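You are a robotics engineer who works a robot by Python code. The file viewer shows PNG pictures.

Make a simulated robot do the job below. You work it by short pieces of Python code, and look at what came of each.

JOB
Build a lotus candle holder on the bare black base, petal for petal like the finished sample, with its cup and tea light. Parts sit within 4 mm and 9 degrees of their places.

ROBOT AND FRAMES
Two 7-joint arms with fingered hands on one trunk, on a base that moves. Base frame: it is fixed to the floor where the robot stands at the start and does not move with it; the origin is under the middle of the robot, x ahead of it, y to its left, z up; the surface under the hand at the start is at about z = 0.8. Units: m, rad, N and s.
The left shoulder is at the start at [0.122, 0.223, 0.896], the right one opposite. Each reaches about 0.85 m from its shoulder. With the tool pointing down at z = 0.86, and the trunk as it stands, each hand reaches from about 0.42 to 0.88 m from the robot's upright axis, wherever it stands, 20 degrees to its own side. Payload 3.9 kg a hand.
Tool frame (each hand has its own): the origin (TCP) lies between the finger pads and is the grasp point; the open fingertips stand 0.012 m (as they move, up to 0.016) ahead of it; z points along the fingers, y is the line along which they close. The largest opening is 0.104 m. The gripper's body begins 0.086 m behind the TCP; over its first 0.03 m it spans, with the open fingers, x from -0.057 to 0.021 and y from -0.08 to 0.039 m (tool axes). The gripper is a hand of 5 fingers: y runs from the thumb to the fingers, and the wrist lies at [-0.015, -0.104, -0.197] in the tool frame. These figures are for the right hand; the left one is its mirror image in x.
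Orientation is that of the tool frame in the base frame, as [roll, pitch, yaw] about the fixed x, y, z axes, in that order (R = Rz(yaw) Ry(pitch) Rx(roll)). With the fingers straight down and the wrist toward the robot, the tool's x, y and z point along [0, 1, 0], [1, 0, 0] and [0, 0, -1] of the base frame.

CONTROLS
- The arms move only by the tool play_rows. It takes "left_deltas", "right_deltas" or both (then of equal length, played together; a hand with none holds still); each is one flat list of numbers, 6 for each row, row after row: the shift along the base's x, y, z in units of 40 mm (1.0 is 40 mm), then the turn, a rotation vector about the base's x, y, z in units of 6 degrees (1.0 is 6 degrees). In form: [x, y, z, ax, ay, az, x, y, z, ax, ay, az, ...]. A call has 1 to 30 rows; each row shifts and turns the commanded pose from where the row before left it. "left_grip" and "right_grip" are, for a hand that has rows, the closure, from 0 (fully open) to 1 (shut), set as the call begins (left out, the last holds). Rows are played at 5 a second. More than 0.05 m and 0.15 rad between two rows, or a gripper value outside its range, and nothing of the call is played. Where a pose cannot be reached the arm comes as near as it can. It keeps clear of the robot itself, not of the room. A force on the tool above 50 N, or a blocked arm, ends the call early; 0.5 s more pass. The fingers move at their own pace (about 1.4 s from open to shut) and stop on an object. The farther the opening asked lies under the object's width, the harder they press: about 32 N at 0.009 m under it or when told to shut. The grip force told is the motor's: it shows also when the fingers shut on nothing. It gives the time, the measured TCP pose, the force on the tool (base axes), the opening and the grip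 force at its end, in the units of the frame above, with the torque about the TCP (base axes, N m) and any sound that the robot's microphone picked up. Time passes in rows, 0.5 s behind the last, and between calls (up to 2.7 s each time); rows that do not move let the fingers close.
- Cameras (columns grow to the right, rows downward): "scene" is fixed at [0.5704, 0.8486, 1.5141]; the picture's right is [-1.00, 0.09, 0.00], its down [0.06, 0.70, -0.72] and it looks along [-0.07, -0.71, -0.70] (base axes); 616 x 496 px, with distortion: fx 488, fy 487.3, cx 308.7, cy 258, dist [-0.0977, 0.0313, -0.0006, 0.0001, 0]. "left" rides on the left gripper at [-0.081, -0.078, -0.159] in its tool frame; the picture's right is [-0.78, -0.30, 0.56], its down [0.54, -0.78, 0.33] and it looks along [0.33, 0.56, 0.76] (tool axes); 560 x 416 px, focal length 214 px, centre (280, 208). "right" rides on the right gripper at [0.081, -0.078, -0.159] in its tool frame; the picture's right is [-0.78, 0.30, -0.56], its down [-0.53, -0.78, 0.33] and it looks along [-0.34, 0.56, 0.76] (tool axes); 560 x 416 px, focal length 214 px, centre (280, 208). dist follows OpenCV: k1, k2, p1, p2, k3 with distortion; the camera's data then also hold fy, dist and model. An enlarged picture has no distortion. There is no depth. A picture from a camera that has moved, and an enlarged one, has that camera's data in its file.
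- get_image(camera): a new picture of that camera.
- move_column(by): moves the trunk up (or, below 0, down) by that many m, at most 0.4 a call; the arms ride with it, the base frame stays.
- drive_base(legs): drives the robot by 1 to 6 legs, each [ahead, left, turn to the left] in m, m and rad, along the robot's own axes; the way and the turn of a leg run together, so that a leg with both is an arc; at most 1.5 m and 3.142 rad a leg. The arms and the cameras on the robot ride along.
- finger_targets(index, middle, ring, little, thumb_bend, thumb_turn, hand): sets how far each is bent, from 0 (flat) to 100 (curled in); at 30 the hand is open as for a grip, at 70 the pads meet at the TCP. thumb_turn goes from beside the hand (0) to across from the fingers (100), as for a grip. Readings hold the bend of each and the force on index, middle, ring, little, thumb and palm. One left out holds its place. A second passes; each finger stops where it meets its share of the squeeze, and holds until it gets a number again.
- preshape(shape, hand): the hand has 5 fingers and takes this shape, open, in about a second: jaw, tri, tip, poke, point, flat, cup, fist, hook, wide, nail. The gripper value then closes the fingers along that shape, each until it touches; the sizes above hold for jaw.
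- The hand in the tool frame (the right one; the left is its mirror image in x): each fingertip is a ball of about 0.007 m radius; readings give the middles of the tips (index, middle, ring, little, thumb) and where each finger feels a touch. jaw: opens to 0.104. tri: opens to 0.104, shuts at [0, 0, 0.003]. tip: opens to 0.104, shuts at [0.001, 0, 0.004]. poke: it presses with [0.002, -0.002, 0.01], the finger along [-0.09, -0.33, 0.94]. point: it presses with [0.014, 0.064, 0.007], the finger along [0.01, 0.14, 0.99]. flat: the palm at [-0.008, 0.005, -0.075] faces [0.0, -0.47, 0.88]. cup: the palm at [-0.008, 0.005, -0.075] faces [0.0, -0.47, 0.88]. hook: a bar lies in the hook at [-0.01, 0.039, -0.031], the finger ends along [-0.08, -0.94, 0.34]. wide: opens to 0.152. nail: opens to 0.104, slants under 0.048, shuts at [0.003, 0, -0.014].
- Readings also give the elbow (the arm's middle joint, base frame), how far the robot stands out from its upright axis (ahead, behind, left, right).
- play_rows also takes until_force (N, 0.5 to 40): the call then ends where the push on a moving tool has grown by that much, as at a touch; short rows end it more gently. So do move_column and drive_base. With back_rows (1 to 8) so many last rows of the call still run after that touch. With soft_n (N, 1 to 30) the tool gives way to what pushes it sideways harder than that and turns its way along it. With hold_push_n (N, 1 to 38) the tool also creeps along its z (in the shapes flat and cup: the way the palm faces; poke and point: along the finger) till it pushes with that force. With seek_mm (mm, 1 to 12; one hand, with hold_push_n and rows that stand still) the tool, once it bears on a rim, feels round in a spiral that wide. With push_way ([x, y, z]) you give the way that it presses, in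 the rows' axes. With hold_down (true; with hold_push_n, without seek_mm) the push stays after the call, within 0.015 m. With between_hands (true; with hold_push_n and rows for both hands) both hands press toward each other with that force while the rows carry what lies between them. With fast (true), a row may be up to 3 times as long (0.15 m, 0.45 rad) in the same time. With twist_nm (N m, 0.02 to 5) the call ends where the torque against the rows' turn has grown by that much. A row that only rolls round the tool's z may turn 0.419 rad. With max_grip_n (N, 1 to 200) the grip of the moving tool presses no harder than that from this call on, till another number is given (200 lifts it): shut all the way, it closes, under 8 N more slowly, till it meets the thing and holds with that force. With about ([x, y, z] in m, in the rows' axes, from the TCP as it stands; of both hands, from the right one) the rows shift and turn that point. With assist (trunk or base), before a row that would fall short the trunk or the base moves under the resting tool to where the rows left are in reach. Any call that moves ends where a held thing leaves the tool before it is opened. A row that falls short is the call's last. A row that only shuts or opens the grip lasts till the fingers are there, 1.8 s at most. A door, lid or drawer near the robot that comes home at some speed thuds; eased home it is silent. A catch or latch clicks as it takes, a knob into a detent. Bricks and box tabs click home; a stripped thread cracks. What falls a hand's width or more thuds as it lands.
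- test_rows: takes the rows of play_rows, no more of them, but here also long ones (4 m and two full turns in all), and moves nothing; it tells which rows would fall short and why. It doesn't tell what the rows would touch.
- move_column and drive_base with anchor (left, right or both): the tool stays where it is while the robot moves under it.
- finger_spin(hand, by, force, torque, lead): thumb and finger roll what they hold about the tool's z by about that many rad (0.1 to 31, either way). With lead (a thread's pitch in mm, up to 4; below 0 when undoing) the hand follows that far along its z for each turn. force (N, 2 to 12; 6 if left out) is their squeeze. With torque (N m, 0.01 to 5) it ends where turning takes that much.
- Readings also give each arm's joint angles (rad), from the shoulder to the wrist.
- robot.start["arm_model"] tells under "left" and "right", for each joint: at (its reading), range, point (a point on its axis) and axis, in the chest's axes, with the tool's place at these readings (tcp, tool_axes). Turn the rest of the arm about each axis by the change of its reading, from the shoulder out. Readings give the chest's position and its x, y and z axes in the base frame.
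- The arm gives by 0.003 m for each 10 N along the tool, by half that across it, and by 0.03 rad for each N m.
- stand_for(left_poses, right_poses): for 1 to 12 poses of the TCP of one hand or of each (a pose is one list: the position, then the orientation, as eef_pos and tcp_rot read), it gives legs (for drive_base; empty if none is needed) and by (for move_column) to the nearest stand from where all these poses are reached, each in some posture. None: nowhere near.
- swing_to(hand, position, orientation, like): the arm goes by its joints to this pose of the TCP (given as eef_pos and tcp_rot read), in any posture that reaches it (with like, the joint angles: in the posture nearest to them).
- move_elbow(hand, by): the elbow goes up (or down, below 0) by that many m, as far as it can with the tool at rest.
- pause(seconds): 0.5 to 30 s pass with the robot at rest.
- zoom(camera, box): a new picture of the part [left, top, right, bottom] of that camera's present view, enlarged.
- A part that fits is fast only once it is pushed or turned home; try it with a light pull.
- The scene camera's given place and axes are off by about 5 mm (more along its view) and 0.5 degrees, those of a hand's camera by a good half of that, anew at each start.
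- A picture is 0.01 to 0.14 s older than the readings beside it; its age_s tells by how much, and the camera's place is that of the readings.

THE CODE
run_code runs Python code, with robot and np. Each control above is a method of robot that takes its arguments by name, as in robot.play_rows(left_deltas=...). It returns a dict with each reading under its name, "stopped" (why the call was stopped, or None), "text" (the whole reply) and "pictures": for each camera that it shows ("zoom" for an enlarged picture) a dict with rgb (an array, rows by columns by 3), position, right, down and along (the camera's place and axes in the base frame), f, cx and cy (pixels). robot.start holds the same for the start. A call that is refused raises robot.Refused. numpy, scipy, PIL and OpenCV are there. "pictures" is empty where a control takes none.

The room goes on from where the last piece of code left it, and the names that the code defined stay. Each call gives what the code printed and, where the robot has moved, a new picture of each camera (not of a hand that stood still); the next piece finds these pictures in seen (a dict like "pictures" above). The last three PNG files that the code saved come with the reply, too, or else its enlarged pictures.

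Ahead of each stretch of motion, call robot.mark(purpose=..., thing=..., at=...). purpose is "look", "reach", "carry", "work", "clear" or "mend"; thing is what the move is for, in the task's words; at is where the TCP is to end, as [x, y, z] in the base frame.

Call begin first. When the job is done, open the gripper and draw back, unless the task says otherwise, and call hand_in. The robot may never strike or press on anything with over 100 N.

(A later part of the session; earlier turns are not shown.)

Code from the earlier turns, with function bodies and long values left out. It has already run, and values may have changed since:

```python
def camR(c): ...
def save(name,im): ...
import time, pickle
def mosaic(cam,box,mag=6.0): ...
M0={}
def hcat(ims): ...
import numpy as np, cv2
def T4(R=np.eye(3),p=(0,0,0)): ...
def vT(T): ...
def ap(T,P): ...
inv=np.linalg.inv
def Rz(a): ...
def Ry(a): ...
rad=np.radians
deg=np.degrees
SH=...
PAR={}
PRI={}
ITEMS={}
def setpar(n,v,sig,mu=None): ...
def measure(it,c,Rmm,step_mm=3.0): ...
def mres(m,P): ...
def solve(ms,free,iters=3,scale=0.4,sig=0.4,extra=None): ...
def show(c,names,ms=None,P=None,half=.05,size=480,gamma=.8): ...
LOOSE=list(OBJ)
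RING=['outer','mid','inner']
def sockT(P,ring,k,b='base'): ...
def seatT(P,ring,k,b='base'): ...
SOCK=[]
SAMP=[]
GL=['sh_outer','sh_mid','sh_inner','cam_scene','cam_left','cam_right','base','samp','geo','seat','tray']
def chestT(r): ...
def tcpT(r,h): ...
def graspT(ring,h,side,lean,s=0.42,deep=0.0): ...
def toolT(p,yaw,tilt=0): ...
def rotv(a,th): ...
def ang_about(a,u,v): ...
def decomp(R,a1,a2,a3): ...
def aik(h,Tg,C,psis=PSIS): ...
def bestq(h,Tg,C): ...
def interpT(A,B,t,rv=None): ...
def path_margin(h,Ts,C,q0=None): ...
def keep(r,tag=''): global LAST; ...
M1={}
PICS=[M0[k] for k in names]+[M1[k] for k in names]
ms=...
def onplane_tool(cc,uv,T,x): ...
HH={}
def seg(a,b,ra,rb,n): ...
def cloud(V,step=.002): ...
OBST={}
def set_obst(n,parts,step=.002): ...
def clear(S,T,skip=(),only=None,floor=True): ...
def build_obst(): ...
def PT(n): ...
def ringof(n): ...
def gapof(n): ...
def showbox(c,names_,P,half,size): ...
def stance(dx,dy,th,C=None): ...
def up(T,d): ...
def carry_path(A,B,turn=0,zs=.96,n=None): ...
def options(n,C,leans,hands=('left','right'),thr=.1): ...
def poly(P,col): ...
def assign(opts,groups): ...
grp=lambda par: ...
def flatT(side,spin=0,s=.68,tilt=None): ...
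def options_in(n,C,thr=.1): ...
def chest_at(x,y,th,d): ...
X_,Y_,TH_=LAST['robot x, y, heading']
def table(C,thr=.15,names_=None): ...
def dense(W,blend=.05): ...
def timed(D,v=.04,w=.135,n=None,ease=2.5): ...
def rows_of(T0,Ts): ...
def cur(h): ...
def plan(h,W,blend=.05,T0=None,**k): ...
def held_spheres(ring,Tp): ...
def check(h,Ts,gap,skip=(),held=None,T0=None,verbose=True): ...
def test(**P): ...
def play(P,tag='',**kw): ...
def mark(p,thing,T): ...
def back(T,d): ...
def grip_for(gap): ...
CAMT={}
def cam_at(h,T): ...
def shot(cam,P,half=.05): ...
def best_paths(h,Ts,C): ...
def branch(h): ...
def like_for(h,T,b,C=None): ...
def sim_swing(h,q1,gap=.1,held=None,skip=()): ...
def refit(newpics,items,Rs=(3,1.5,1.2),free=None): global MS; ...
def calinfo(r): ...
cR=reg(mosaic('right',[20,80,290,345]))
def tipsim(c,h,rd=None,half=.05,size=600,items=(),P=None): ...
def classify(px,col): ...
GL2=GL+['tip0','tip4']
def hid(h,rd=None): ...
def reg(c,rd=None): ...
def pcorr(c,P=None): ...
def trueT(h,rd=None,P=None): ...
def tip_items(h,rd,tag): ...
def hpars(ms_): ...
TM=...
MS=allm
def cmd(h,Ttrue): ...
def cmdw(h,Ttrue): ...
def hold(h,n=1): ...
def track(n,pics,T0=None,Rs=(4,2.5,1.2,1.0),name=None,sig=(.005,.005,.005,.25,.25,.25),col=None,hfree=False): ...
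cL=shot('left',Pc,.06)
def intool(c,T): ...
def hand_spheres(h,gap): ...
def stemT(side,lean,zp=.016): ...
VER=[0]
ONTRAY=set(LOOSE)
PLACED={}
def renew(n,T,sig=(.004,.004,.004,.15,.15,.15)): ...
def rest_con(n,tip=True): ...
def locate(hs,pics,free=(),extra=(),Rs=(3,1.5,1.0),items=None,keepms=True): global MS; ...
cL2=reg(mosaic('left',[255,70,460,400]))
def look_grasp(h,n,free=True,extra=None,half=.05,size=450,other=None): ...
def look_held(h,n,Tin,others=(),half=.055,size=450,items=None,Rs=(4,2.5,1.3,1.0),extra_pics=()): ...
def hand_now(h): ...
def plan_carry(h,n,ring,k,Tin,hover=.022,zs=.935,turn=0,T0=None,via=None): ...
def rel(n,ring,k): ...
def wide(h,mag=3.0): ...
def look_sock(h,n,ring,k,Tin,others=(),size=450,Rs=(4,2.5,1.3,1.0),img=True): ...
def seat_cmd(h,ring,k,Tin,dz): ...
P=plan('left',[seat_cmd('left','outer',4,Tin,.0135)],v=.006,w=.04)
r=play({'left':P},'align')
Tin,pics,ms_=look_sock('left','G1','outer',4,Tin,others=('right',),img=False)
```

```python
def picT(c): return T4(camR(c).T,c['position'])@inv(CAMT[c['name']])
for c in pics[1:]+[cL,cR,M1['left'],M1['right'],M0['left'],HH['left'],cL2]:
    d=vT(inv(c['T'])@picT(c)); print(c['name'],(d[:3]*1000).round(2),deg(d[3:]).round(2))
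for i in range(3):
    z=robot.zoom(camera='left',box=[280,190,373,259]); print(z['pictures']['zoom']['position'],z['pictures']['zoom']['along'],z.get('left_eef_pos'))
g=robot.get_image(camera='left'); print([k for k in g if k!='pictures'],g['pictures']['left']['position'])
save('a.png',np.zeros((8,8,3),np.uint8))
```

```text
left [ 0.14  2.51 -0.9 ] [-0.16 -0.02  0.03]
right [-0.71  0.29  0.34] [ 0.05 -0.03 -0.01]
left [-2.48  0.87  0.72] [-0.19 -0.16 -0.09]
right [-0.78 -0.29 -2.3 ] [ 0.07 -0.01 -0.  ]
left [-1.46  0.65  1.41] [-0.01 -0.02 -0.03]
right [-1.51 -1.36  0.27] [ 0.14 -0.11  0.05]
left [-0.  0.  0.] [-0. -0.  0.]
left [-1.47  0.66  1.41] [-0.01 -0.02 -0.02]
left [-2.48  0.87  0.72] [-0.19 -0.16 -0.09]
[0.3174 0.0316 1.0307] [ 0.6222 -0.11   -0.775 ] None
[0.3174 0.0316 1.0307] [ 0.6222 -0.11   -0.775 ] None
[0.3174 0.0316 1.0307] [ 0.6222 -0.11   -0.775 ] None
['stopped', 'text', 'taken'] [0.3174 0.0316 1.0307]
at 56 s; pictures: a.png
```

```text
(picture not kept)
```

```python
HSIG=np.r_[[.0007]*3,[.0013]*3]; OWN={}
def reg(c,rd=None):
    if c['name']=='scene': c['pid']=None; return c
    rd=rd or LAST; h=c['name']; c['T']=tcpT(rd,h); c['pid']=hid(h,rd); return rereg(c)
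def rereg(c):
    if 'own' not in c: c['own']=picT(c)
    M=c['T']@CAMT[c['name']]; c['position']=M[:3,3].copy(); c['right'],c['down'],c['along']=M[:3,:3].T.copy()
    if c['pid'] not in OWN:
        OWN[c['pid']]=1; d=vT(inv(c['T'])@c['own'])
        setpar(c['pid'],d/2,HSIG*(1.4 if np.abs(d).max()<1e-4 else 1))
    return c
for c in {id(m['c']):m['c'] for m in MS}.values():
    if c['name']!='scene': rereg(c)
rereg(cL2)
WL=wide('left'); WR=wide('right'); WS=reg(mosaic('scene',[160,135,410,290]))
known=list(ONTRAY)+SAMP+SOCK
LOOSE0=[n for n in LOOSE]   # parameter names of the first poses
for it_ in range(2):
    r_=solve(MS,LOOSE0+GL2+SAMP+hpars(MS),2,scale=.6)
print(r_[:2]); calinfo(r_)
def remeasure(ms_,Rmm):
    return [m for m in (measure(m['it'],m['c'],Rmm) for m in ms_) if m]
for Rmm in (3,1.5):
    new=[m for m in (measure(ITEMS[x],c,Rmm) for x in known for c in (WL,WR)) if m and len(m['I'])>=6]
    solve(new,[WL['pid'],WR['pid']],2,scale=Rmm/4,extra=[])
MS=MS+new
for Rmm in (2,1.2,1.0):
    MS=remeasure(MS,Rmm); r_=solve(MS,LOOSE0+GL2+SAMP+hpars(MS),2,scale=Rmm/4); print(r_[:2])
calinfo(r_); print(PAR['tip0']*1000,PAR['tip4']*1000)
for m in MS:
    if m['it']['name'].startswith('tip'): print(m['it']['name'],m['c']['name'],len(m['I']),np.round(np.percentile(mres(m,PAR),[20,50,80]),2))
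for k in hpars(MS): print(k[:40],((PAR[k]-PRI[k][0])[:3]*1000).round(2),deg((PAR[k]-PRI[k][0])[3:]).round(3))
for k in SH: print(k,PAR['sh_'+k]*1000)
print(PAR['geo'],PAR['seat']); save('a.png',np.zeros((8,8,3),np.uint8))
```

```text
(np.float64(0.12338086905420642), 10390)
scene [ -1.85 -24.13  12.39] [0.051 0.491 0.65 ] [0.97 0.35 1.06]
left [-11.52  -3.64 -10.26] [ 0.078 -0.3    0.211] [0.39 0.47 0.59]
right [ 11.19  -0.54 -12.69] [ 0.357 -0.172  0.254] [0.4  0.49 0.6 ]
base [0.427  0.0877 0.8459 0.2664] [0.0006 0.0004 0.0002 0.0012]
tray [0.8459] [0.0002]
(np.float64(0.1257686500712981), 11549)
(np.float64(0.12623978662639082), 11296)
(np.float64(0.12348951110690318), 10968)
scene [  0.76 -19.9    5.15] [0.047 0.548 0.725] [1.09 0.42 1.15]
left [-12.58  -0.4  -13.96] [ 0.128 -0.196  0.276] [0.46 0.55 0.63]
right [  6.54  -0.81 -18.49] [ 0.251 -0.133  0.297] [0.53 0.65 0.84]
base [0.4229 0.0903 0.8428 0.2647] [0.0008 0.0004 0.0002 0.0015]
tray [0.8428] [0.0002]
[ 0.6531  0.1338 -3.1421  0.4317] [-0.684  -1.2087 -7.5198  0.7178]
tip_a_left_4 scene 5 [0.39 4.97 5.36]
tip_a_left_0 left 12 [-0.67  0.61  1.99]
tip_a_left_4 left 7 [-0.36  0.13  0.24]
tip_a_right_0 right 8 [-3.34 -1.27  0.06]
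tip_a_right_4 right 4 [-5.81 -5.53 -5.26]
tip_b_left_4 scene 10 [-0.11  2.    3.63]
tip_b_left_0 left 15 [-1.56  1.26  2.62]
h_right_[0.4343, -0.0494, 1.0432]_[-3.14 [ 2.03  0.23 -4.82] [-0.016  0.022  0.024]
h_left_[0.438, 0.3329, 1.039]_[-3.14, 0. [-3.39  0.74 -3.91] [ 0.058 -0.028  0.06 ]
h_right_[0.486, 0.0307, 1.2438]_[-3.141, [-0.02 -1.03  0.69] [-0.023  0.024 -0.003]
h_left_[0.4372, 0.3329, 1.2391]_[3.142,  [-2.33  1.51  0.89] [0.048 0.016 0.011]
h_right_[0.4854, 0.0322, 1.2433]_[-3.141 [-0.36  0.17  1.65] [ 0.016 -0.022 -0.005]
h_left_[0.4106, 0.0227, 0.86]_[3.04, 0.4 [-0.55 -0.84  1.73] [ 0.027 -0.028 -0.005]
h_left_[0.5668, 0.3968, 0.8692]_[-3.134, [ 7.49 -1.28 -8.24] [-0.085  0.007 -0.085]
h_right_[0.4347, -0.0472, 1.2439]_[3.141 [1.29 0.6  0.62] [ 0.02   0.037 -0.019]
outer [  11.0397   20.109     6.6546 1003.7288   61.994     3.4731    2.472     7.485    15.6669   20.5295   22.6901   22.7993   20.7956   16.5982    9.5743
    0.7624]
mid [ 13.5726   3.8366  22.2017 652.1088  56.516    2.0399   1.8578   8.2619  14.3639  17.6002  19.2037  19.0512  17.1669  13.6142   7.8316   0.7688]
inner [ 13.7745   4.6805  22.7218 334.0594  45.2949   1.3425   1.9073   8.4142  10.5574  12.3673  13.0082  12.716   11.2704   8.8029   4.8748   0.3247]
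[0.0642 0.0442 0.0277 0.0276 0.0373 0.0471 0.0101 0.0188 0.012  0.0757 0.0151] [0.0312 0.0272 0.0378]
at 56 s; pictures: a.png
```

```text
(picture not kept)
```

```python
ORIG={n:ITEMS[n] for n in LOOSE}
ORIG['G1']=[m['it'] for m in ms if m['it']['name']=='G1'][0]
def tch(P,it,part,s): return np.array([(it['fn'](P)[part][:,2].min()-P['tray'][0])/s])
EXTRA=[(lambda P,it=ORIG[n]:tch(P,it,0,.0002),ORIG[n]['deps']+['tray']) for n in LOOSE]
EXTRA+=[(lambda P,it=ORIG[n]:tch(P,it,1,.0003),ORIG[n]['deps']+['tray']) for n in ['P1','P2','P3','P6','G1','G2','G3','B1','B3']]
EXTRA+=[(lambda P:np.array([P['base'][2]-P['tray'][0],P['samp'][2]-P['tray'][0]])/.00005,['base','samp','tray'])]
PAR['sh_outer']=np.array([13.8932,4.7046,22.5715,1002.8162,62.7375,2.8363,2.0422,8.1843,17.08,21.4306,23.4561,23.3801,21.1239,16.7627,9.5948,.767])/1000
PAR['sh_mid']=np.array([13.8159,4.788,22.9041,655.4701,57.8901,2.2101,2.0424,8.7648,14.853,18.1139,19.7078,19.5253,17.553,13.8942,7.9473,.7059])/1000
PAR['sh_inner']=np.array([13.885,4.7225,22.763,334.0534,48.4385,1.5371,1.9232,7.953,10.2007,12.2949,13.313,13.1737,11.8071,9.3006,5.245,.3683])/1000
for k in ('outer','mid'): PRI['sh_'+k]=(PAR['sh_'+k].copy(),np.r_[.0003,.0003,.0005,.03,.001,.0005,.0002,[.0005]*9])
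PAR['geo']=np.array([.0659,.0454,.0284,.0296,.0396,.0496,.0103,.0192,.012,.0778,.0166]); PAR['seat']=np.array([.0189,.029,.0385])
PAR['tip0']=np.array([0,0,0,.0066]); PAR['tip4']=np.array([0,0,0,.0077])
for k,t_,a_ in (('scene',[-2.35,.96,1.34],[.006,.381,.526]),('left',[-2,2,0],[-.059,-.221,.153]),('right',[.49,3.87,-2.66],[.381,-.209,.126])): PAR['cam_'+k]=np.r_[np.array(t_)/1000,rad(a_)]
PAR['base']=np.array([.4269,.0869,.8103,.269]); PAR['samp']=np.array([.6703,.1368,.8103,-.243]); PAR['tray']=np.array([.8103])
for n in LOOSE+SAMP: PAR[n]=np.zeros(6) if n in SAMP else PAR[n]
for k in hpars(MS): PAR[k]=PRI[k][0].copy()
good=[m for m in ms if not m['it']['name'].startswith('tip')]   # measurements of the first six pictures, taken before the slip
print(len(good),solve(good,LOOSE,6,scale=20,sig=1)[:2],solve(good,LOOSE+hpars(good),4,scale=2)[:2],solve(good,LOOSE+GL+SAMP+hpars(good),3,scale=.4)[:2])
hov=[m['c'] for m in MS if m['c']['name']=='left' and '0.5668' in m['c']['pid']][0]; hovR=[m['c'] for m in MS if m['c']['name']=='right' and '0.4854' in m['c']['pid']][0]
tipms=[(m['it'],m['c']) for m in TM]
its0=[ORIG[n] for n in LOOSE]+[ITEMS[n] for n in SAMP+SOCK+['d_base','d_samp']]
def meas_all(Rmm):
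    o=[measure(it,c,Rmm) for it in its0 for c in PICS+[hov,hovR]]+[measure(it,c,Rmm) for it in its0 if it['name']!='G1' for c in (WL,WR,WS)]+[measure(it,c,Rmm) for it,c in tipms]
    return [m for m in o if m and len(m['I'])>=4]
for Rmm in (3,2):
    MS=meas_all(Rmm); print(solve(MS,hpars(MS),2,scale=Rmm/3)[:2])
for Rmm in (2,1.5,1.0):
    MS=meas_all(Rmm); r_=solve(MS,LOOSE+GL2+SAMP+hpars(MS),2,scale=Rmm/4); print(r_[:2])
calinfo(r_); print(PAR['tip0']*1000,PAR['tip4']*1000)
for m in MS:
    if m['it']['name'].startswith('tip'): print(m['it']['name'],m['c']['name'],len(m['I']),np.round(np.percentile(mres(m,PAR),[20,50,80]),2))
for k in hpars(MS): print(k[:40],((PAR[k]-PRI[k][0])[:3]*1000).round(2),deg((PAR[k]-PRI[k][0])[3:]).round(3))
for k in SH: print(k,PAR['sh_'+k]*1000)
print(PAR['geo'],PAR['seat']); save('a.png',np.zeros((8,8,3),np.uint8))
```

```text
292 (np.float64(0.3758061794575106), 3437) (np.float64(0.20342372612668433), 7057) (np.float64(0.09906642366129507), 8396)
(np.float64(0.15574049171586044), 10629)
(np.float64(0.12226768237848933), 10532)
(np.float64(0.11141088837203743), 13794)
(np.float64(0.10706239847619914), 13724)
(np.float64(0.10003432941393549), 13509)
scene [-2.92  0.33  2.87] [0.017 0.443 0.549] [0.91 0.59 0.96]
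left [-1.1   2.01 -0.49] [-0.017 -0.269  0.157] [0.43 0.47 0.58]
right [ 1.27  5.66 -2.89] [ 0.353 -0.241  0.161] [0.42 0.5  0.6 ]
base [0.4263 0.0861 0.8104 0.2682] [0.0006 0.0003 0.0007 0.001 ]
tray [0.8104] [0.0007]
[-0.072   0.4465  0.0352  6.5969] [ 0.1755 -0.256  -0.392   7.8505]
tip_a_left_0 scene 14 [-0.38 -0.2  -0.13]
tip_a_left_4 scene 19 [0.08 0.1  0.28]
tip_a_right_4 scene 15 [-0.16 -0.06  0.02]
tip_a_left_0 left 25 [-0.21  0.02  0.04]
tip_a_left_4 left 15 [-0.14 -0.05  0.27]
tip_a_right_0 right 15 [-0.12  0.04  0.09]
tip_a_right_4 right 10 [-0.02  0.    0.23]
tip_b_left_0 scene 15 [0.09 0.18 0.26]
tip_b_left_4 scene 16 [-0.71 -0.58 -0.35]
tip_b_left_0 left 19 [-0.01  0.02  0.08]
h_right_[0.4343, -0.0494, 1.0432]_[-3.14 [ 0.65  0.06 -0.58] [-0.018 -0.01   0.019]
h_left_[0.438, 0.3329, 1.039]_[-3.14, 0. [-0.66 -0.26 -0.05] [ 0.036 -0.028  0.032]
h_right_[0.486, 0.0307, 1.2438]_[-3.141, [-0.06 -0.93 -0.01] [-0.036  0.029 -0.   ]
h_left_[0.4372, 0.3329, 1.2391]_[3.142,  [ 0.25  0.33 -0.19] [-0.004  0.022 -0.014]
h_right_[0.4854, 0.0322, 1.2433]_[-3.141 [-0.45  0.24  0.97] [-0.005 -0.013 -0.016]
h_left_[0.4106, 0.0227, 0.86]_[3.04, 0.4 [0.13 0.03 0.07] [ 0.01  -0.023  0.015]
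h_left_[0.5668, 0.3968, 0.8692]_[-3.134, [ 0.63 -0.28 -0.68] [ 0.001  0.036 -0.013]
h_right_[0.4347, -0.0472, 1.2439]_[3.141 [-0.27  0.44  0.03] [ 0.008  0.035 -0.026]
outer [  13.9028    4.7685   22.5099 1003.0618   62.6474    2.8512    2.0407    8.2307   17.1373   21.4467   23.4417   23.3412   21.0879   16.7401    9.5896
    0.7629]
mid [ 13.8546   4.7822  22.948  656.2675  57.7656   2.2327   2.1099   8.7973  14.8751  18.1002  19.6996  19.4937  17.5256  13.8914   7.943    0.7048]
inner [ 13.8647   4.7123  22.757  336.0892  48.2221   1.5204   1.856    8.0143  10.2674  12.3292  13.3242  13.1838  11.8146   9.3205   5.2752   0.4079]
[0.0659 0.0454 0.0284 0.0295 0.0395 0.0495 0.0105 0.0194 0.012  0.0777 0.0167] [0.0189 0.0289 0.0386]
at 56 s; pictures: a.png
```

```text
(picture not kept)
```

```python
PARBAK={k:v.copy() for k,v in PAR.items()}; pickle.dump(PARBAK,open('PAR.pkl','wb'))
def rebuild():
    build_obst(); set_obst('walls',ITEMS['wall0']['fn'](PAR)+ITEMS['wall1']['fn'](PAR),.003); set_obst('sign',ITEMS['sign']['fn'](PAR))
    for n in LOOSE:
        if n not in ONTRAY and n not in PLACED: OBST.pop(n,None)
m2=[m for m in (measure(ITEMS[n],c,2) for n in ('cup','tea','sign') for c in PICS) if m]; solve(m2,['cup','tea','sign'],3,extra=[])
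rebuild()
Tin,pics,ms_=look_sock('left','G1','outer',4,Tin,others=('right',),img=True,size=400)
```

```text
hands [('left', 867, [0.2, 1.3, -0.4]), ('right', 1299, [-0.5, -0.8, 0.1])] petal [('left', 59, 0.09), ('right', 70, 0.1)] sd [0.29 0.28 0.24]
in-hand change [ 2.8 -2.2 -0.3] [ 0. -0. -0.] tips in petal [[-0.4, 12.0, 15.5], [2.3, -12.5, 15.1]]
G1 vs seat: pos (out,side,up) [ 0.43  1.73 12.73] mm rot [0.6 0.  0.2] deg
at 56 s; pictures: a.png
```

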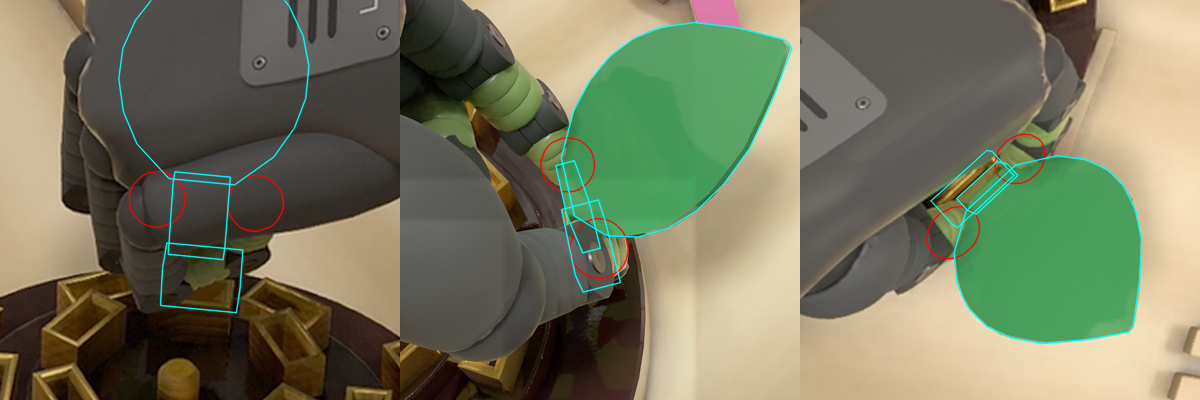

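```python
P=[seat_cmd('left','outer',4,Tin,dz) for dz in (.0125,.012,.010,.008,.006,.004,.002)]
mark('carry','green petal',P[-1]); r=play({'left':P},'insert',until_force=2.0); print(r.get('left_touch'),r['left_moment'])
Tin,pics,ms_=look_sock('left','G1','outer',4,Tin,others=('right',),img=True,size=400)
```

```text
insert left at [0.4113 0.0229 0.8493] err [ 2.1 -0.6  0. ] mm [-0.   0.  -0.3] deg F [0.5, -0.3, -0.3] w 0.0081 gf 2.8 ff [3.6 3.9] q [ 0.98  0.55 -1.36  2.27  0.4  -1.23  1.49]
    left joints allow a turn about the tool's z of: [4.189, -1.571] / stops so far: 1
[[-0.0007, 0.0061, 0.003], None, None, None, [-0.0003, -0.0086, 0.003]] [-0.02, 0.0, -0.01]
hands [('left', 865, [-0.2, -0.8, -1.2]), ('right', 1298, [-0.6, -0.7, 0.2])] petal [('left', 58, 0.08), ('right', 72, 0.09)] sd [0.26 0.28 0.23]
in-hand change [-0.1  0.   0. ] [0.1 0.6 0.1] tips in petal [[-0.4, 12.0, 15.5], [2.3, -12.5, 15.1]]
G1 vs seat: pos (out,side,up) [0.23 0.04 2.78] mm rot [ 0.1  0.4 -0.1] deg
at 57 s; pictures: scene, left, a.png
```

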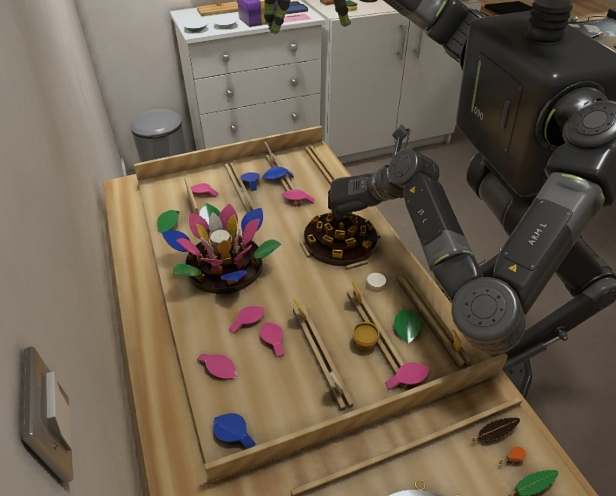

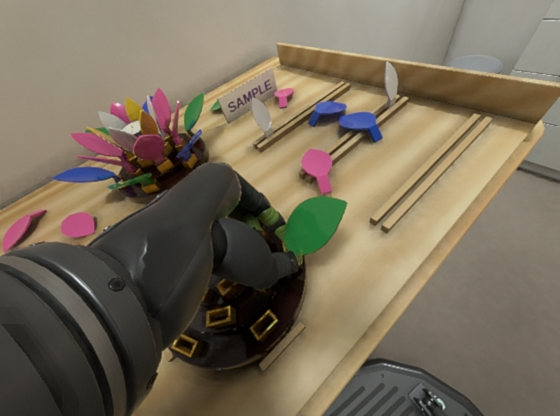

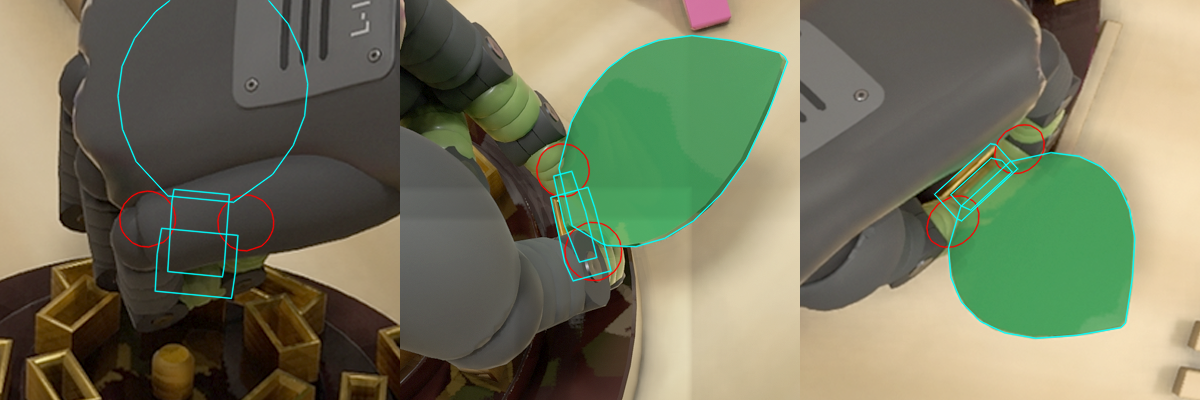

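```python
T=cur('left'); P=[up(T,-d) for d in (.001,.002,.003,.004)]
mark('work','green petal',P[-1]); r=play({'left':P},'press',until_force=3.0); print(r.get('left_touch'),r['left_moment'],r['left_finger forces'])
Tin,pics,ms_=look_sock('left','G1','outer',4,Tin,others=('right',),img=False)
```

```text
STOPPED press stopped in row 4 (left hand): the force on the tool changed by as much as was asked; the commanded pose now lies on the row's line, as far along as the tool got
press left at [0.41   0.0229 0.8481] err [-1.3  0.   2.8] mm [0. 0. 0.] deg F [0.8, 0.2, 1.3] w 0.0081 gf 2.5 ff [3.9 4.5] q [ 0.97  0.55 -1.36  2.27  0.39 -1.23  1.49]
    left joints allow a turn about the tool's z of: [4.189, -1.571] / stops so far: 1 / stopped in row 4 (left hand): the force on the tool changed by as much as was asked; the commanded pose now lies on the row's line, as far along as the tool got
[[-0.0017, 0.0064, 0.004], None, None, None, [-0.0004, -0.0097, 0.0039]] [0.0, 0.01, -0.04] [3.9, 0.0, 0.0, 0.0, 4.5, 0.0]
hands [('left', 882, [0.0, -0.2, -0.3]), ('right', 1304, [-0.7, -0.7, 0.2])] petal [('left', 58, 0.06), ('right', 71, 0.07)] sd [0.26 0.27 0.25]
in-hand change [-0.8  0.1 -0. ] [0.4 2.7 0.3] tips in petal [[-0.3, 12.0, 15.4], [2.3, -12.5, 15.3]]
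G1 vs seat: pos (out,side,up) [-0.11 -0.43  0.69] mm rot [0.5 3.1 0.1] deg
at 59 s; pictures: scene, a.png
```

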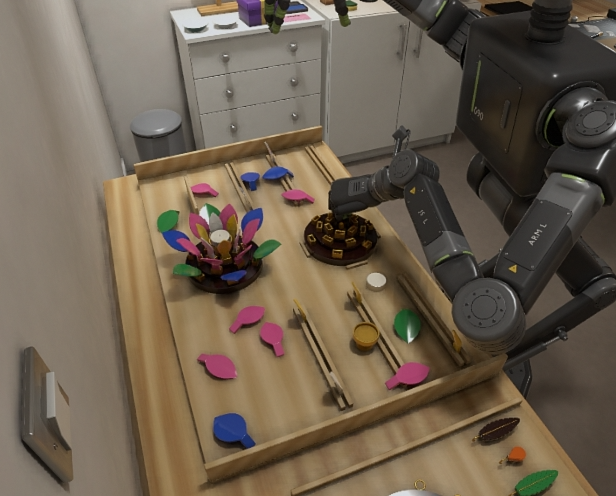

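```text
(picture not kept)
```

```python
def place(n,ring,k):
    PLACED[n]=(ring,k); set_obst(n,ITEMS[n]['fn'](PAR),.0015)
place('G1','outer',4)
def away(h,ring,k,d=.03,ang=35,T0=None):
    S=seatT(PAR,ring,k); v=-S[:3,0]*np.sin(rad(ang))+S[:3,2]*np.cos(rad(ang)); T=(cur(h) if T0 is None else T0).copy(); T[:3,3]+=d*v; return T
for ang in (15,25,35,45):
    S=hand_spheres('left',.027); print(ang,[(round(clear(S,away('left','outer',4,d,ang,trueT('left')),only=('G1',))[0]*1000,1),round(clear(S,away('left','outer',4,d,ang,trueT('left')),only=('base',))[0]*1000,1)) for d in (0,.004,.008,.012,.02,.03)])
CH=chestT(LAST)
def opts2(n,h,C,ks,leans,sides=(1,-1)):
    ring=ringof(n)
    for side in sides:
        cfg='A' if (side==1)==(h=='right') else 'B'
        for lean in leans[cfg]:
            G=stemT(side,rad(lean),.0168); A=PT(n)@G
            S=hand_spheres(h,.026); c=min([clear(S,up(A,d),skip=(n,),floor=False) for d in (0,.01,.025)])
            s='%s %s%+d %s lean %d pick clear %.1f %s:'%(n,h[0],side,cfg,lean,c[0]*1000,c[1])
            for k in ks:
                P,dy=carry_path(A,seatT(PAR,ring,k)@G); bp=best_paths(h,P,C)
                if abs(dy)>2.2: bp+=[(m,b+10,q,e) for m,b,q,e in best_paths(h,carry_path(A,seatT(PAR,ring,k)@G,-np.sign(dy))[0],C)]
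                if bp: s+=' k%d(%d°) '%(k,deg(dy))+','.join('b%d:%d'%(b,m*100) for m,b,q,e in bp)
            print(s)
LE={'A':(28,),'B':(14,)}
opts2('B1','left',CH,(1,3,5),LE); opts2('G2','left',CH,(0,2),LE)
for n in ('B2','B3'): opts2(n,'right',CH,(1,3,5),LE)
C20=T4(Rz(rad(20)-TH_))@T4(p=(-X_,-Y_,0))@CH; C20[:2,3]+=[X_,Y_]
opts2('G3','right',C20,(0,2),{'A':(28,),'B':(14,20)})
```

```text
15 [(np.float64(4.0), np.float64(-0.8)), (np.float64(2.8), np.float64(2.7)), (np.float64(1.3), np.float64(6.5)), (np.float64(0.7), np.float64(9.1)), (np.float64(3.5), np.float64(12.6)), (np.float64(11.5), np.float64(18.6))]
25 [(np.float64(4.0), np.float64(-0.8)), (np.float64(3.3), np.float64(2.4)), (np.float64(2.4), np.float64(6.0)), (np.float64(2.3), np.float64(7.2)), (np.float64(5.8), np.float64(9.6)), (np.float64(13.8), np.float64(15.1))]
35 [(np.float64(4.0), np.float64(-0.8)), (np.float64(3.8), np.float64(2.0)), (np.float64(3.4), np.float64(5.3)), (np.float64(3.9), np.float64(5.2)), (np.float64(7.9), np.float64(6.4)), (np.float64(15.9), np.float64(11.4))]
45 [(np.float64(4.0), np.float64(-0.8)), (np.float64(4.3), np.float64(1.5)), (np.float64(4.4), np.float64(4.4)), (np.float64(5.4), np.float64(3.2)), (np.float64(9.7), np.float64(3.2)), (np.float64(17.8), np.float64(7.5))]
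B1 l+1 B lean 14 pick clear 10.8 walls: k1(119°) b2:21 k3(-120°) b3:31 k5(0°) b2:40,b3:32
B1 l-1 A lean 28 pick clear 11.2 walls:
G2 l+1 B lean 14 pick clear 5.0 rails: k0(-65°) b2:26 k2(54°) b2:36,b3:13
G2 l-1 A lean 28 pick clear 4.1 rails: k0(-68°) b3:8
B2 r+1 A lean 28 pick clear -1.9 rails: k1(70°) b2:71,b3:61 k3(-169°) b3:10,b12:17 k5(-49°) b3:26
B2 r-1 B lean 14 pick clear -3.0 rails: k1(67°) b2:20,b3:20 k3(-172°) b2:12,b13:8 k5(-52°) b2:18
B3 r+1 A lean 28 pick clear -3.0 rails: k1(157°) b3:67,b12:11 k3(-82°) b2:17,b3:17 k5(37°) b2:31,b3:31
B3 r-1 B lean 14 pick clear -4.7 rails:
G3 r+1 A lean 28 pick clear 15.7 sign:
G3 r-1 B lean 14 pick clear -1.3 sample:
G3 r-1 B lean 20 pick clear 11.6 sample: k0(-56°) b2:34
at 59 s; pictures: none, as the robot has not moved
```

```python
GAP=.026
def plan_next(h,ring,k,A,zs=.95,hover=.028,turn=0,via=None,ang=30,d=.028,first=None):
    T1=away(h,ring,k,d,ang) if first is None else first; H=up(A,hover)
    W,dy=carry_path(T1,H,turn,zs=zs); W=W[1:-1]; n_=len(W)
    pa=np.r_[T1[:2,3],max(zs-.01,T1[2,3]+.02)]; pb=np.r_[H[:2,3],zs-.01]
    for i,w in enumerate(W):
        t=i/(n_-1); w[:3,3]=pa*(1-t)+pb*t+[0,0,.04*t*(1-t)]
        if via is not None: w[:3,3]+=4*t*(1-t)*np.array(via)
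    P=[cur(h)]*2+plan(h,[T1]+W+[H],blend=[.012]+[.04]*n_,v=.042,w=.145)
    print('yaw turn %.0f'%deg(dy)); check(h,P[3:],GAP); return P
G=stemT(1,rad(14),.0168); A=PT('B1')@G
P=plan_next('left','outer',4,A,zs=.96); t_=test(left=P); print(t_)
if t_.startswith('every'):
    mark('reach','blue petal',P[-1]); r=play({'left':P},'release+reach',left_grip=grip_for(GAP))
save('a.png',np.zeros((8,8,3),np.uint8))
```

```text
yaw turn 55
left rows 18 hand clear 5.0 G1 @0.5 | margin 0.17
every row is in reach
left fingertips at the last pose, as now bent (base frame): [[0.643, 0.525, 0.849], [0.648, 0.498, 0.902], [0.64, 0.501, 0.917], [0.633, 0.506, 0.928], [0.626, 0.507, 0.85]]
release+reach left at [0.6355 0.5166 0.8533] err [-0.5  1.  -0.9] mm [-0.3 -0.3  0.1] deg F [0.3, -0.1, 0.0] w 0.0231 gf 0.0 ff [0.1 0. ] q [ 1.42  0.46 -1.45  0.79  0.56 -1.52  0.9 ]
    left joints allow a turn about the tool's z of: [1.222, -0.349] / stops so far: 1
at 65 s; pictures: scene, left, a.png
```

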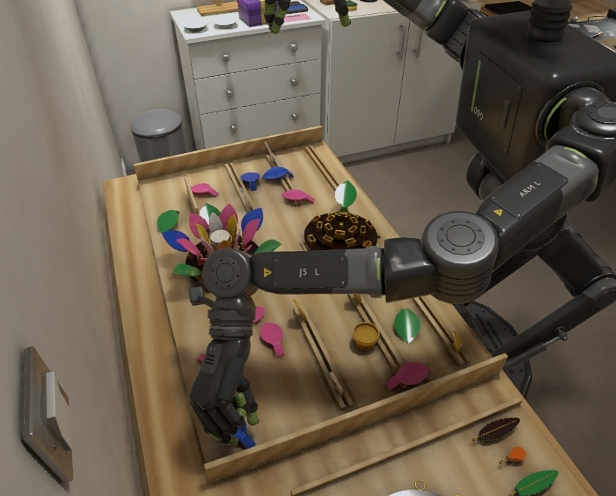

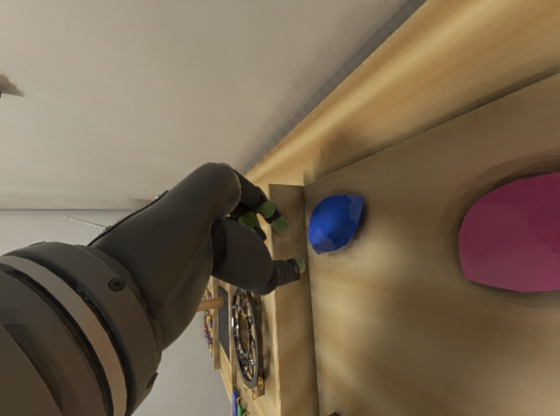

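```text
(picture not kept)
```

```python
def check_placed(n,cams=('scene',),img=False):
    ring,k=PLACED[n]; renew(n,PT(n),(.001,.001,.002,.06,.08,.06)); it=ITEMS[n]; it['occ']=[x for x in PLACED if x!=n]
    pics=[shot(c,ap(PT(n),[.015,0,.03]),.055) for c in cams]
    for Rmm in (4,2.5,1.3,1):
        m1=[m for m in (measure(it,c,Rmm,2) for c in pics if c is not None) if m and len(m['I'])>=6]
        r=solve(m1,[it['name']],3,scale=Rmm/4,extra=[])
    print('seated',[(m['c']['name'],len(m['I']),round(float(np.median(abs(mres(m,PAR)))),2)) for m in m1],end=' '); rel(n,ring,k); set_obst(n,it['fn'](PAR),.0015)
    return [show(c,[n],m1,size=400) for c in pics if c is not None]
def hand_fix(h,n=None,others=()):
    W=[wide(h)]; pics=[]
    if n: pics=[shot(h,ap(PT(n),[.012,0,.025]),.05),shot('scene',(cur(h)[:3,3]+ap(PT(n),[.012,0,.025]))/2,.055)]
    known=list(ONTRAY)+SAMP+SOCK+list(PLACED); VER[0]+=1; tips=tip_items(h,LAST,str(VER[0]))
    for Rmm in (2.5,1.5,1.0):
        m0=[m for m in (measure(ITEMS[x],c,Rmm,3) for x in known for c in W) if m and len(m['I'])>=6]
        if n:
            m0+=[m for m in [measure(ITEMS[n],pics[0],Rmm,1.5)] if m]
            if pics[1] is not None: m0+=[m for m in (measure(ITEMS[t],pics[1],Rmm) for t in tips) if m and len(m['I'])>=6]
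        r=solve(m0,[hid(h)],2,scale=Rmm/4,extra=[])
    print('hand',h,'res %.2f n %d'%r[:2],'off',(PAR[hid(h)][:3]*1000).round(1),'sd',(r[2][hid(h)][:3]*1000).round(2),[(m['it']['name'][-6:],m['c']['name'][0],len(m['I']),round(float(np.median(abs(mres(m,PAR)))),2)) for m in m0 if any(m['c'] is p for p in pics)])
    return pics
ims=check_placed('G1',('scene','right'))
pics=hand_fix('left','B1')
save('a.png',hcat(ims+[tipsim(c,'left',half=.05,items=['B1'],size=400,P=ap(PT('B1'),[0,0,.03])) for c in pics]))
```

```text
seated [('scene', 53, 0.11), ('right', 84, 0.08)] G1 vs seat: pos (out,side,up) [-0.91 -0.23  0.74] mm rot [0.9 4.2 0. ] deg
hand left res 0.12 n 191 off [-0.2 -0.8 -1.3] sd [0.06 0.08 0.09] [('B1', 'l', 87, 0.12), ('left_0', 's', 13, 0.2), ('left_4', 's', 17, 0.07)]
at 65 s; pictures: a.png
```

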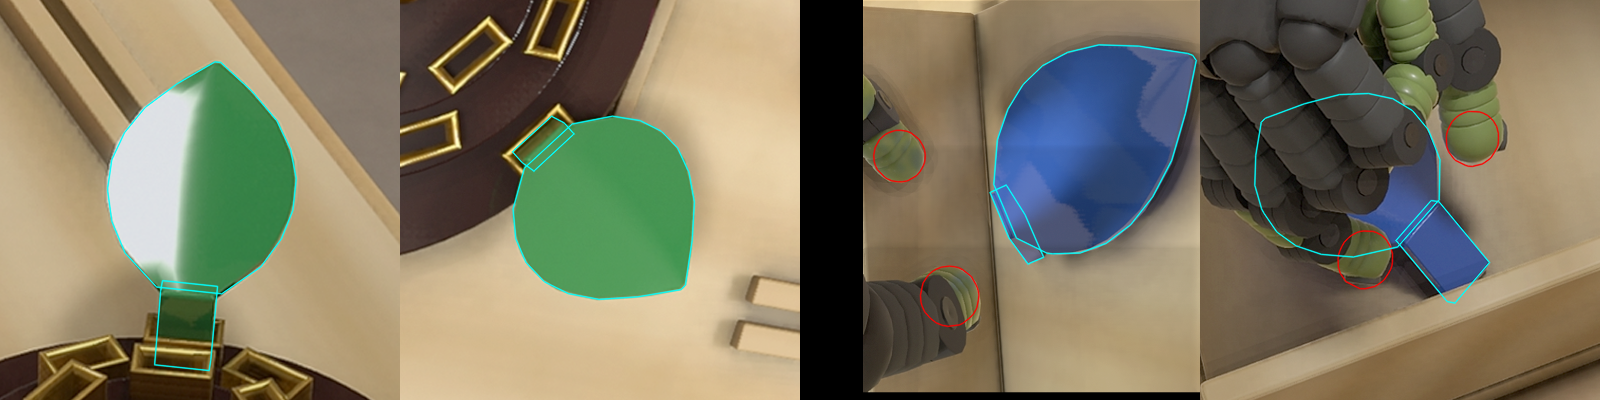

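```python
def tips_in(h,n): return ap(inv(PT(n))@trueT(h),np.array(LAST[h+'_fingertips'])[[0,4]])*1000
def pick(h,n,G,thing,force=5,go=True,size=400,W=()):
    A=cmdw(h,PT(n)@G); P=plan(h,[cmdw(h,w) for w in W]+[A],v=.011,blend=.008); c=check(h,P,LAST[h+'_width']+.001)
    mark('reach',thing,A); r=play({h:P},'descend',until_force=4)
    pics=hand_fix(h,n); print('tips',tips_in(h,n).round(1).tolist())
    ims=[tipsim(c,h,half=.035,items=[n],size=size,P=ap(PT(n),[.005,0,.022])) for c in pics if c is not None]
    A=cmdw(h,PT(n)@G); e=np.linalg.norm(A[:3,3]-cur(h)[:3,3]); print('left to go %.1f mm'%(e*1000))
    if r['stopped'] or e>.003 or not go: save('a.png',hcat(ims)); return None
    return grip(h,n,A,thing,force,ims,size)
def grip(h,n,A,thing,force=5,ims=(),size=400):
    mark('reach',thing,A); r=play({h:[A]*5},'grip',**{h+'_grip':1.0},max_grip_n=force); print(r.get(h+'_touch'))
    T_old=PT(n).copy(); ONTRAY.discard(n); OBST.pop(n,None); hand_fix(h)
    renew(n,T_old,(.002,.002,.002,.12,.12,.12)); it=ITEMS[n]
    pics=[shot(c,ap(PT(n),[.012,0,.025]),.05) for c in (h,'scene')]
    for Rmm in (4,2.5,1.3,1):
        m1=[m for m in (measure(it,c,Rmm,2) for c in pics if c is not None) if m and len(m['I'])>=6]
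        solve(m1,[it['name']],3,scale=Rmm/4,extra=[])
    d=vT(inv(T_old)@PT(n)); print('petal moved',(d[:3]*1000).round(1),deg(d[3:]).round(1),'tips',tips_in(h,n).round(1).tolist(),[(m['c']['name'],len(m['I']),round(float(np.median(abs(mres(m,PAR)))),2)) for m in m1])
    save('a.png',hcat(list(ims)+[tipsim(c,h,half=.035,items=[n],size=size,P=ap(PT(n),[.005,0,.022])) for c in pics if c is not None]))
    return inv(trueT(h))@PT(n)
print([deg(PAR['x_outer%d'%k][3:]).round(1).tolist() for k in range(6)])
Tin=pick('left','B1',G,'blue petal')
```

```text
[[-0.1, -0.1, -0.1], [0.0, -0.2, -0.1], [0.1, 0.0, -0.1], [-0.2, 0.1, -0.2], [0.0, 0.0, 0.3], [-0.1, -0.3, -0.1]]
left rows 5 hand clear 1.6 B1 @5.0 | margin 0.52
descend left at [0.6359 0.5177 0.8241] err [-0.1  1.  -1.2] mm [0.3 0.3 0.2] deg F [0.6, 0.4, 0.9] w 0.0231 gf 0.1 ff [0.1 0. ] q [ 1.38  0.42 -1.46  0.71  0.54 -1.47  0.91]
    left joints allow a turn about the tool's z of: [1.222, -0.349] / stops so far: 1
hand left res 0.11 n 154 off [ 0.1 -1.2 -2.6] sd [0.07 0.1  0.12] [('B1', 'l', 68, 0.11), ('left_0', 's', 6, 0.41), ('left_4', 's', 12, 0.3)]
tips [[0.0, 22.1, 16.2], [0.5, -19.3, 16.1]]
left to go 0.3 mm
grip left at [0.6352 0.5168 0.8259] err [-0.7 -0.6  1.9] mm [-0.2 -0.  -0.4] deg F [0.1, -0.3, 0.0] w 0.0081 gf 2.9 ff [3.1 2.9] q [ 1.38  0.43 -1.45  0.74  0.54 -1.47  0.91]
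    left joints allow a turn about the tool's z of: [1.222, -0.349] / stops so far: 1
[[-0.0019, 0.0071, 0.0038], None, None, None, [-0.0005, -0.0077, 0.0028]]
hand left res 0.06 n 39 off [-1.2 -0.1 -1.3] sd [0.17 0.18 0.37] []
petal moved [-0.1  0.8  1.6] [-0.6  2.2 -1.6] tips [[0.4, 11.4, 14.5], [-0.2, -13.7, 15.1]] [('left', 49, 0.16), ('scene', 12, 0.15)]
at 68 s; pictures: scene, left, a.png
```

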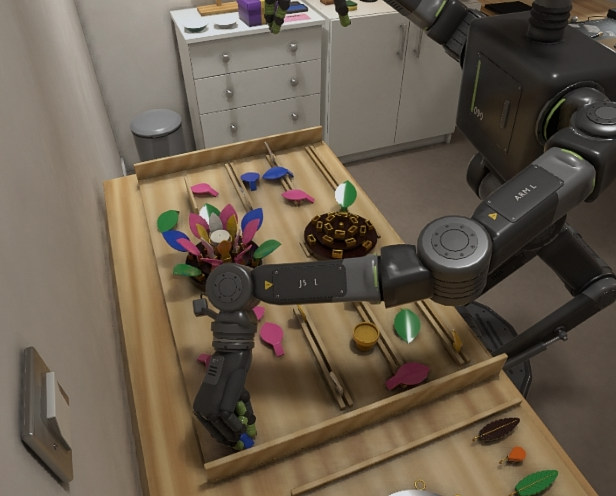

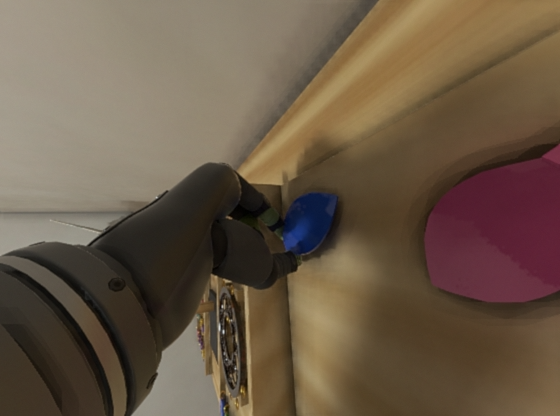

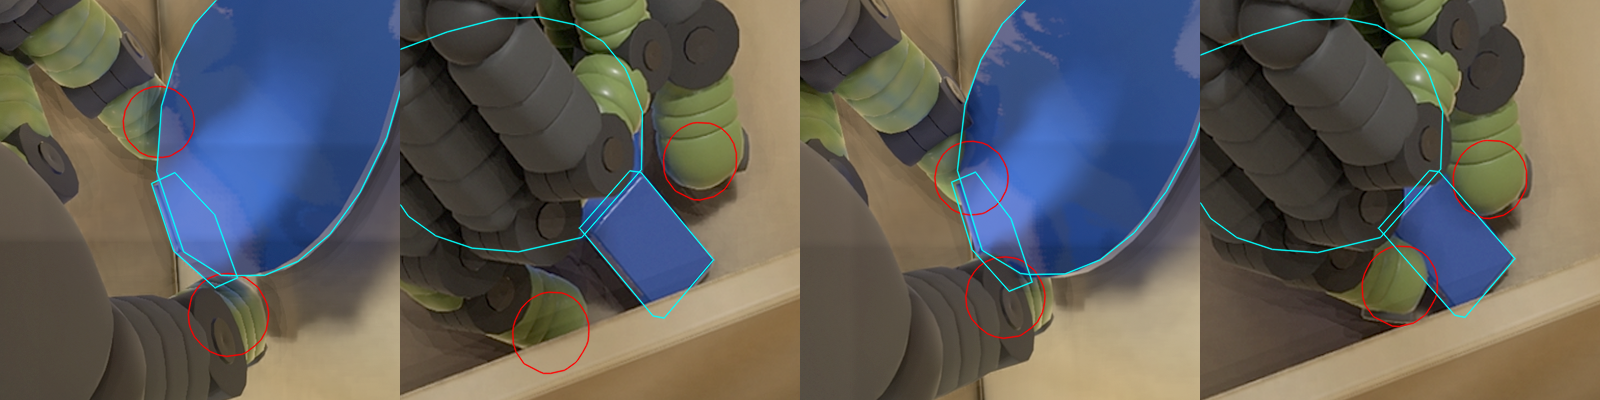

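```python
def carry(h,n,ring,k,Tin,thing,others=(),hover=.019,img=True,go=True,**kw):
    P=plan_carry(h,n,ring,k,Tin,hover=hover,**kw); t_=test(**{h:P})
    if not t_.startswith('every') or not go: print(t_); save('a.png',np.zeros((8,8,3),np.uint8)); return Tin
    mark('carry',thing,P[-1]); r=play({h:P},'carry'); print(r.get(h+'_touch'))
    return look_sock(h,n,ring,k,Tin,others=others,size=400,img=img,Rs=(6,4,2.5,1.3,1.0))[0]
Tin=carry('left','B1','outer',3,Tin,'blue petal',others=('right',),zs=.945)
```

```text
lean at socket 16.3 yaw turn -118 seated clearance [(np.float64(-2.0), 'base'), (np.float64(4.3), 'base')]
left rows 23 hand clear 11.0 tray @0.5 | held clear 7.9 base @23.0 | margin 0.30
carry left at [0.363  0.0693 0.8657] err [ 0.  -0.9 -0.8] mm [0.1 0.3 0.3] deg F [-0.2, -0.5, -0.4] w 0.0080 gf 3.3 ff [3.3 3.3] q [ 1.2   0.68 -1.33  2.07  1.57 -1.01 -0.06]
    left joints allow a turn about the tool's z of: [3.142, -3.491] / stops so far: 1
[[-0.0002, 0.0055, 0.0035], None, None, None, [-0.0013, -0.0078, 0.0029]]
hands [('left', 331, [0.4, 0.0, -0.8]), ('right', 1227, [-0.9, -1.4, -0.5])] petal [('scene', 10, 0.12), ('left', 60, 0.1), ('right', 71, 0.1)] sd [0.26 0.29 0.29]
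in-hand change [-1.   0.   0.2] [ 0.2  7.  -1.5] tips in petal [[-0.6, 11.5, 14.3], [-0.6, -13.6, 14.9]]
B1 vs seat: pos (out,side,up) [-0.64 -0.75 18.55] mm rot [-0.1  6.8 -1.1] deg
at 73 s; pictures: scene, left, a.png
```

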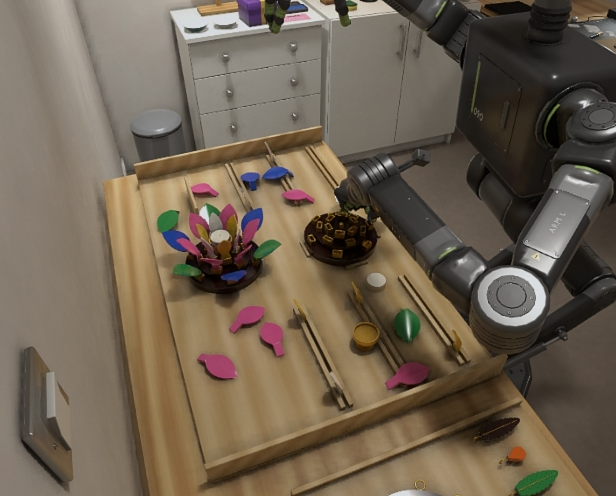

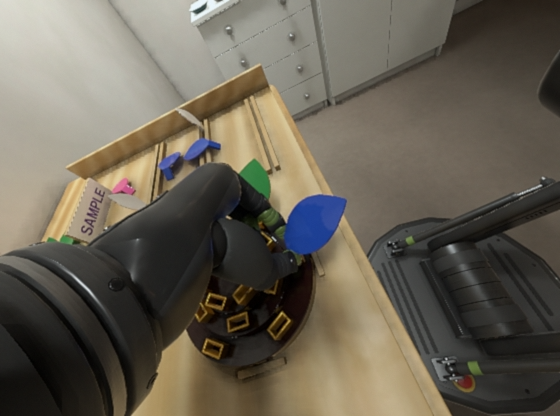

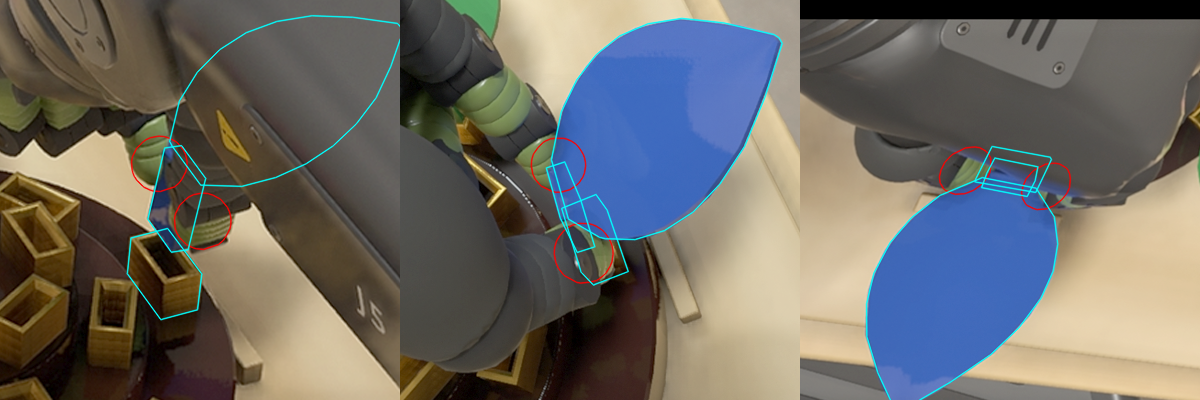

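```python
def seat_cmd(h,ring,k,Tin,dz,tilt=0): 
    return cmdw(h,up(seatT(PAR,ring,k)@T4(p=(0,0,.005))@T4(Ry(rad(tilt)))@T4(p=(0,0,-.005)),dz)@inv(Tin))
def insert(h,n,ring,k,Tin,thing,others=(),tilt=0,align=True,force=2.5,end=-.0005):
    top=PAR['geo'][3+RING.index(ring)]-PAR['seat'][RING.index(ring)]
    mark('carry',thing,seat_cmd(h,ring,k,Tin,0,tilt))
    B=seat_cmd(h,ring,k,Tin,0,tilt); print('seated clearance',[(round(x[0]*1000,1),x[1]) for x in (clear(hand_now(h)[:10],B),clear(hand_now(h)[10:],B))])
    if align:
        P=plan(h,[seat_cmd(h,ring,k,Tin,top+.003,tilt)],v=.006,w=.05); r=play({h:P},'align')
        Tin=look_sock(h,n,ring,k,Tin,others=others,img=False,Rs=(2.5,1.3,1.0))[0]
    e=seat_cmd(h,ring,k,Tin,top+.003,tilt)[:2,3]-cur(h)[:2,3]
    if np.linalg.norm(e)>.003: print('too far off',e); return Tin,False
    P=[seat_cmd(h,ring,k,Tin,dz,tilt) for dz in ([top+.002] if np.linalg.norm(e)>.0007 else [])+[top+.001,top-.001,top-.0035,.0045,.0025,.001,end]]
    r=play({h:P},'insert',until_force=force)
    Tin=look_sock(h,n,ring,k,Tin,others=others,img=True,size=400,Rs=(4,2.5,1.3,1.0))[0]
    v=vT(inv(seatT(PAR,ring,k))@PT(n)); ok=v[2]<.004 and np.linalg.norm(v[:2])<.002
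    if ok: place(n,ring,k)
    return Tin,ok
Tin,ok=insert('left','B1','outer',3,Tin,'blue petal',others=('right',),tilt=2); print(ok)
```

```text
seated clearance [(np.float64(-2.2), 'base'), (np.float64(-0.5), 'base')]
align left at [0.3652 0.0683 0.8626] err [ 1.  -0.6  1.9] mm [-0.5 -0.   0.2] deg F [-0.2, -0.3, -0.5] w 0.0080 gf 3.4 ff [3.3 3.3] q [ 1.18  0.68 -1.34  2.    1.65 -1.   -0.09]
    left joints allow a turn about the tool's z of: [2.967, -3.491] / stops so far: 1
hands [('left', 347, [0.3, -0.3, 0.2]), ('right', 1215, [-1.0, -1.4, -0.5])] petal [('left', 59, 0.09), ('right', 73, 0.1)] sd [0.36 0.31 0.28]
in-hand change [ 0.  -0.  -0.1] [-0.  -0.2 -0. ] tips in petal [[-0.6, 11.5, 14.4], [-0.6, -13.6, 15.0]]
B1 vs seat: pos (out,side,up) [-0.43  0.68 14.64] mm rot [0.3 1.8 0. ] deg
STOPPED insert stopped in row 7 (left hand): the force on the tool changed by as much as was asked; the commanded pose now lies on the row's line, as far along as the tool got
insert left at [0.366  0.0693 0.8483] err [1.3 0.5 0.8] mm [ 0.1  0.3 -0.1] deg F [-0.1, -1.1, 1.1] w 0.0081 gf 2.7 ff [4.8 3.2] q [ 1.16  0.68 -1.35  1.99  1.63 -0.99 -0.11]
    left joints allow a turn about the tool's z of: [2.967, -2.793] / stops so far: 1 / stopped in row 7 (left hand): the force on the tool changed by as much as was asked; the commanded pose now lies on the row's line, as far along as the tool got
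hands [('left', 346, [-1.0, -0.4, 0.1]), ('right', 1231, [-0.7, -1.1, 0.5])] petal [('left', 64, 0.05), ('right', 85, 0.11)] sd [0.27 0.26 0.23]
in-hand change [0.3 0.2 0. ] [ 0.7 -1.1 -0.2] tips in petal [[-0.7, 11.5, 14.3], [-0.6, -13.6, 15.2]]
B1 vs seat: pos (out,side,up) [ 0.04 -0.12  0.84] mm rot [ 0.5  0.7 -0.1] deg
True
at 76 s; pictures: scene, left, a.png
```

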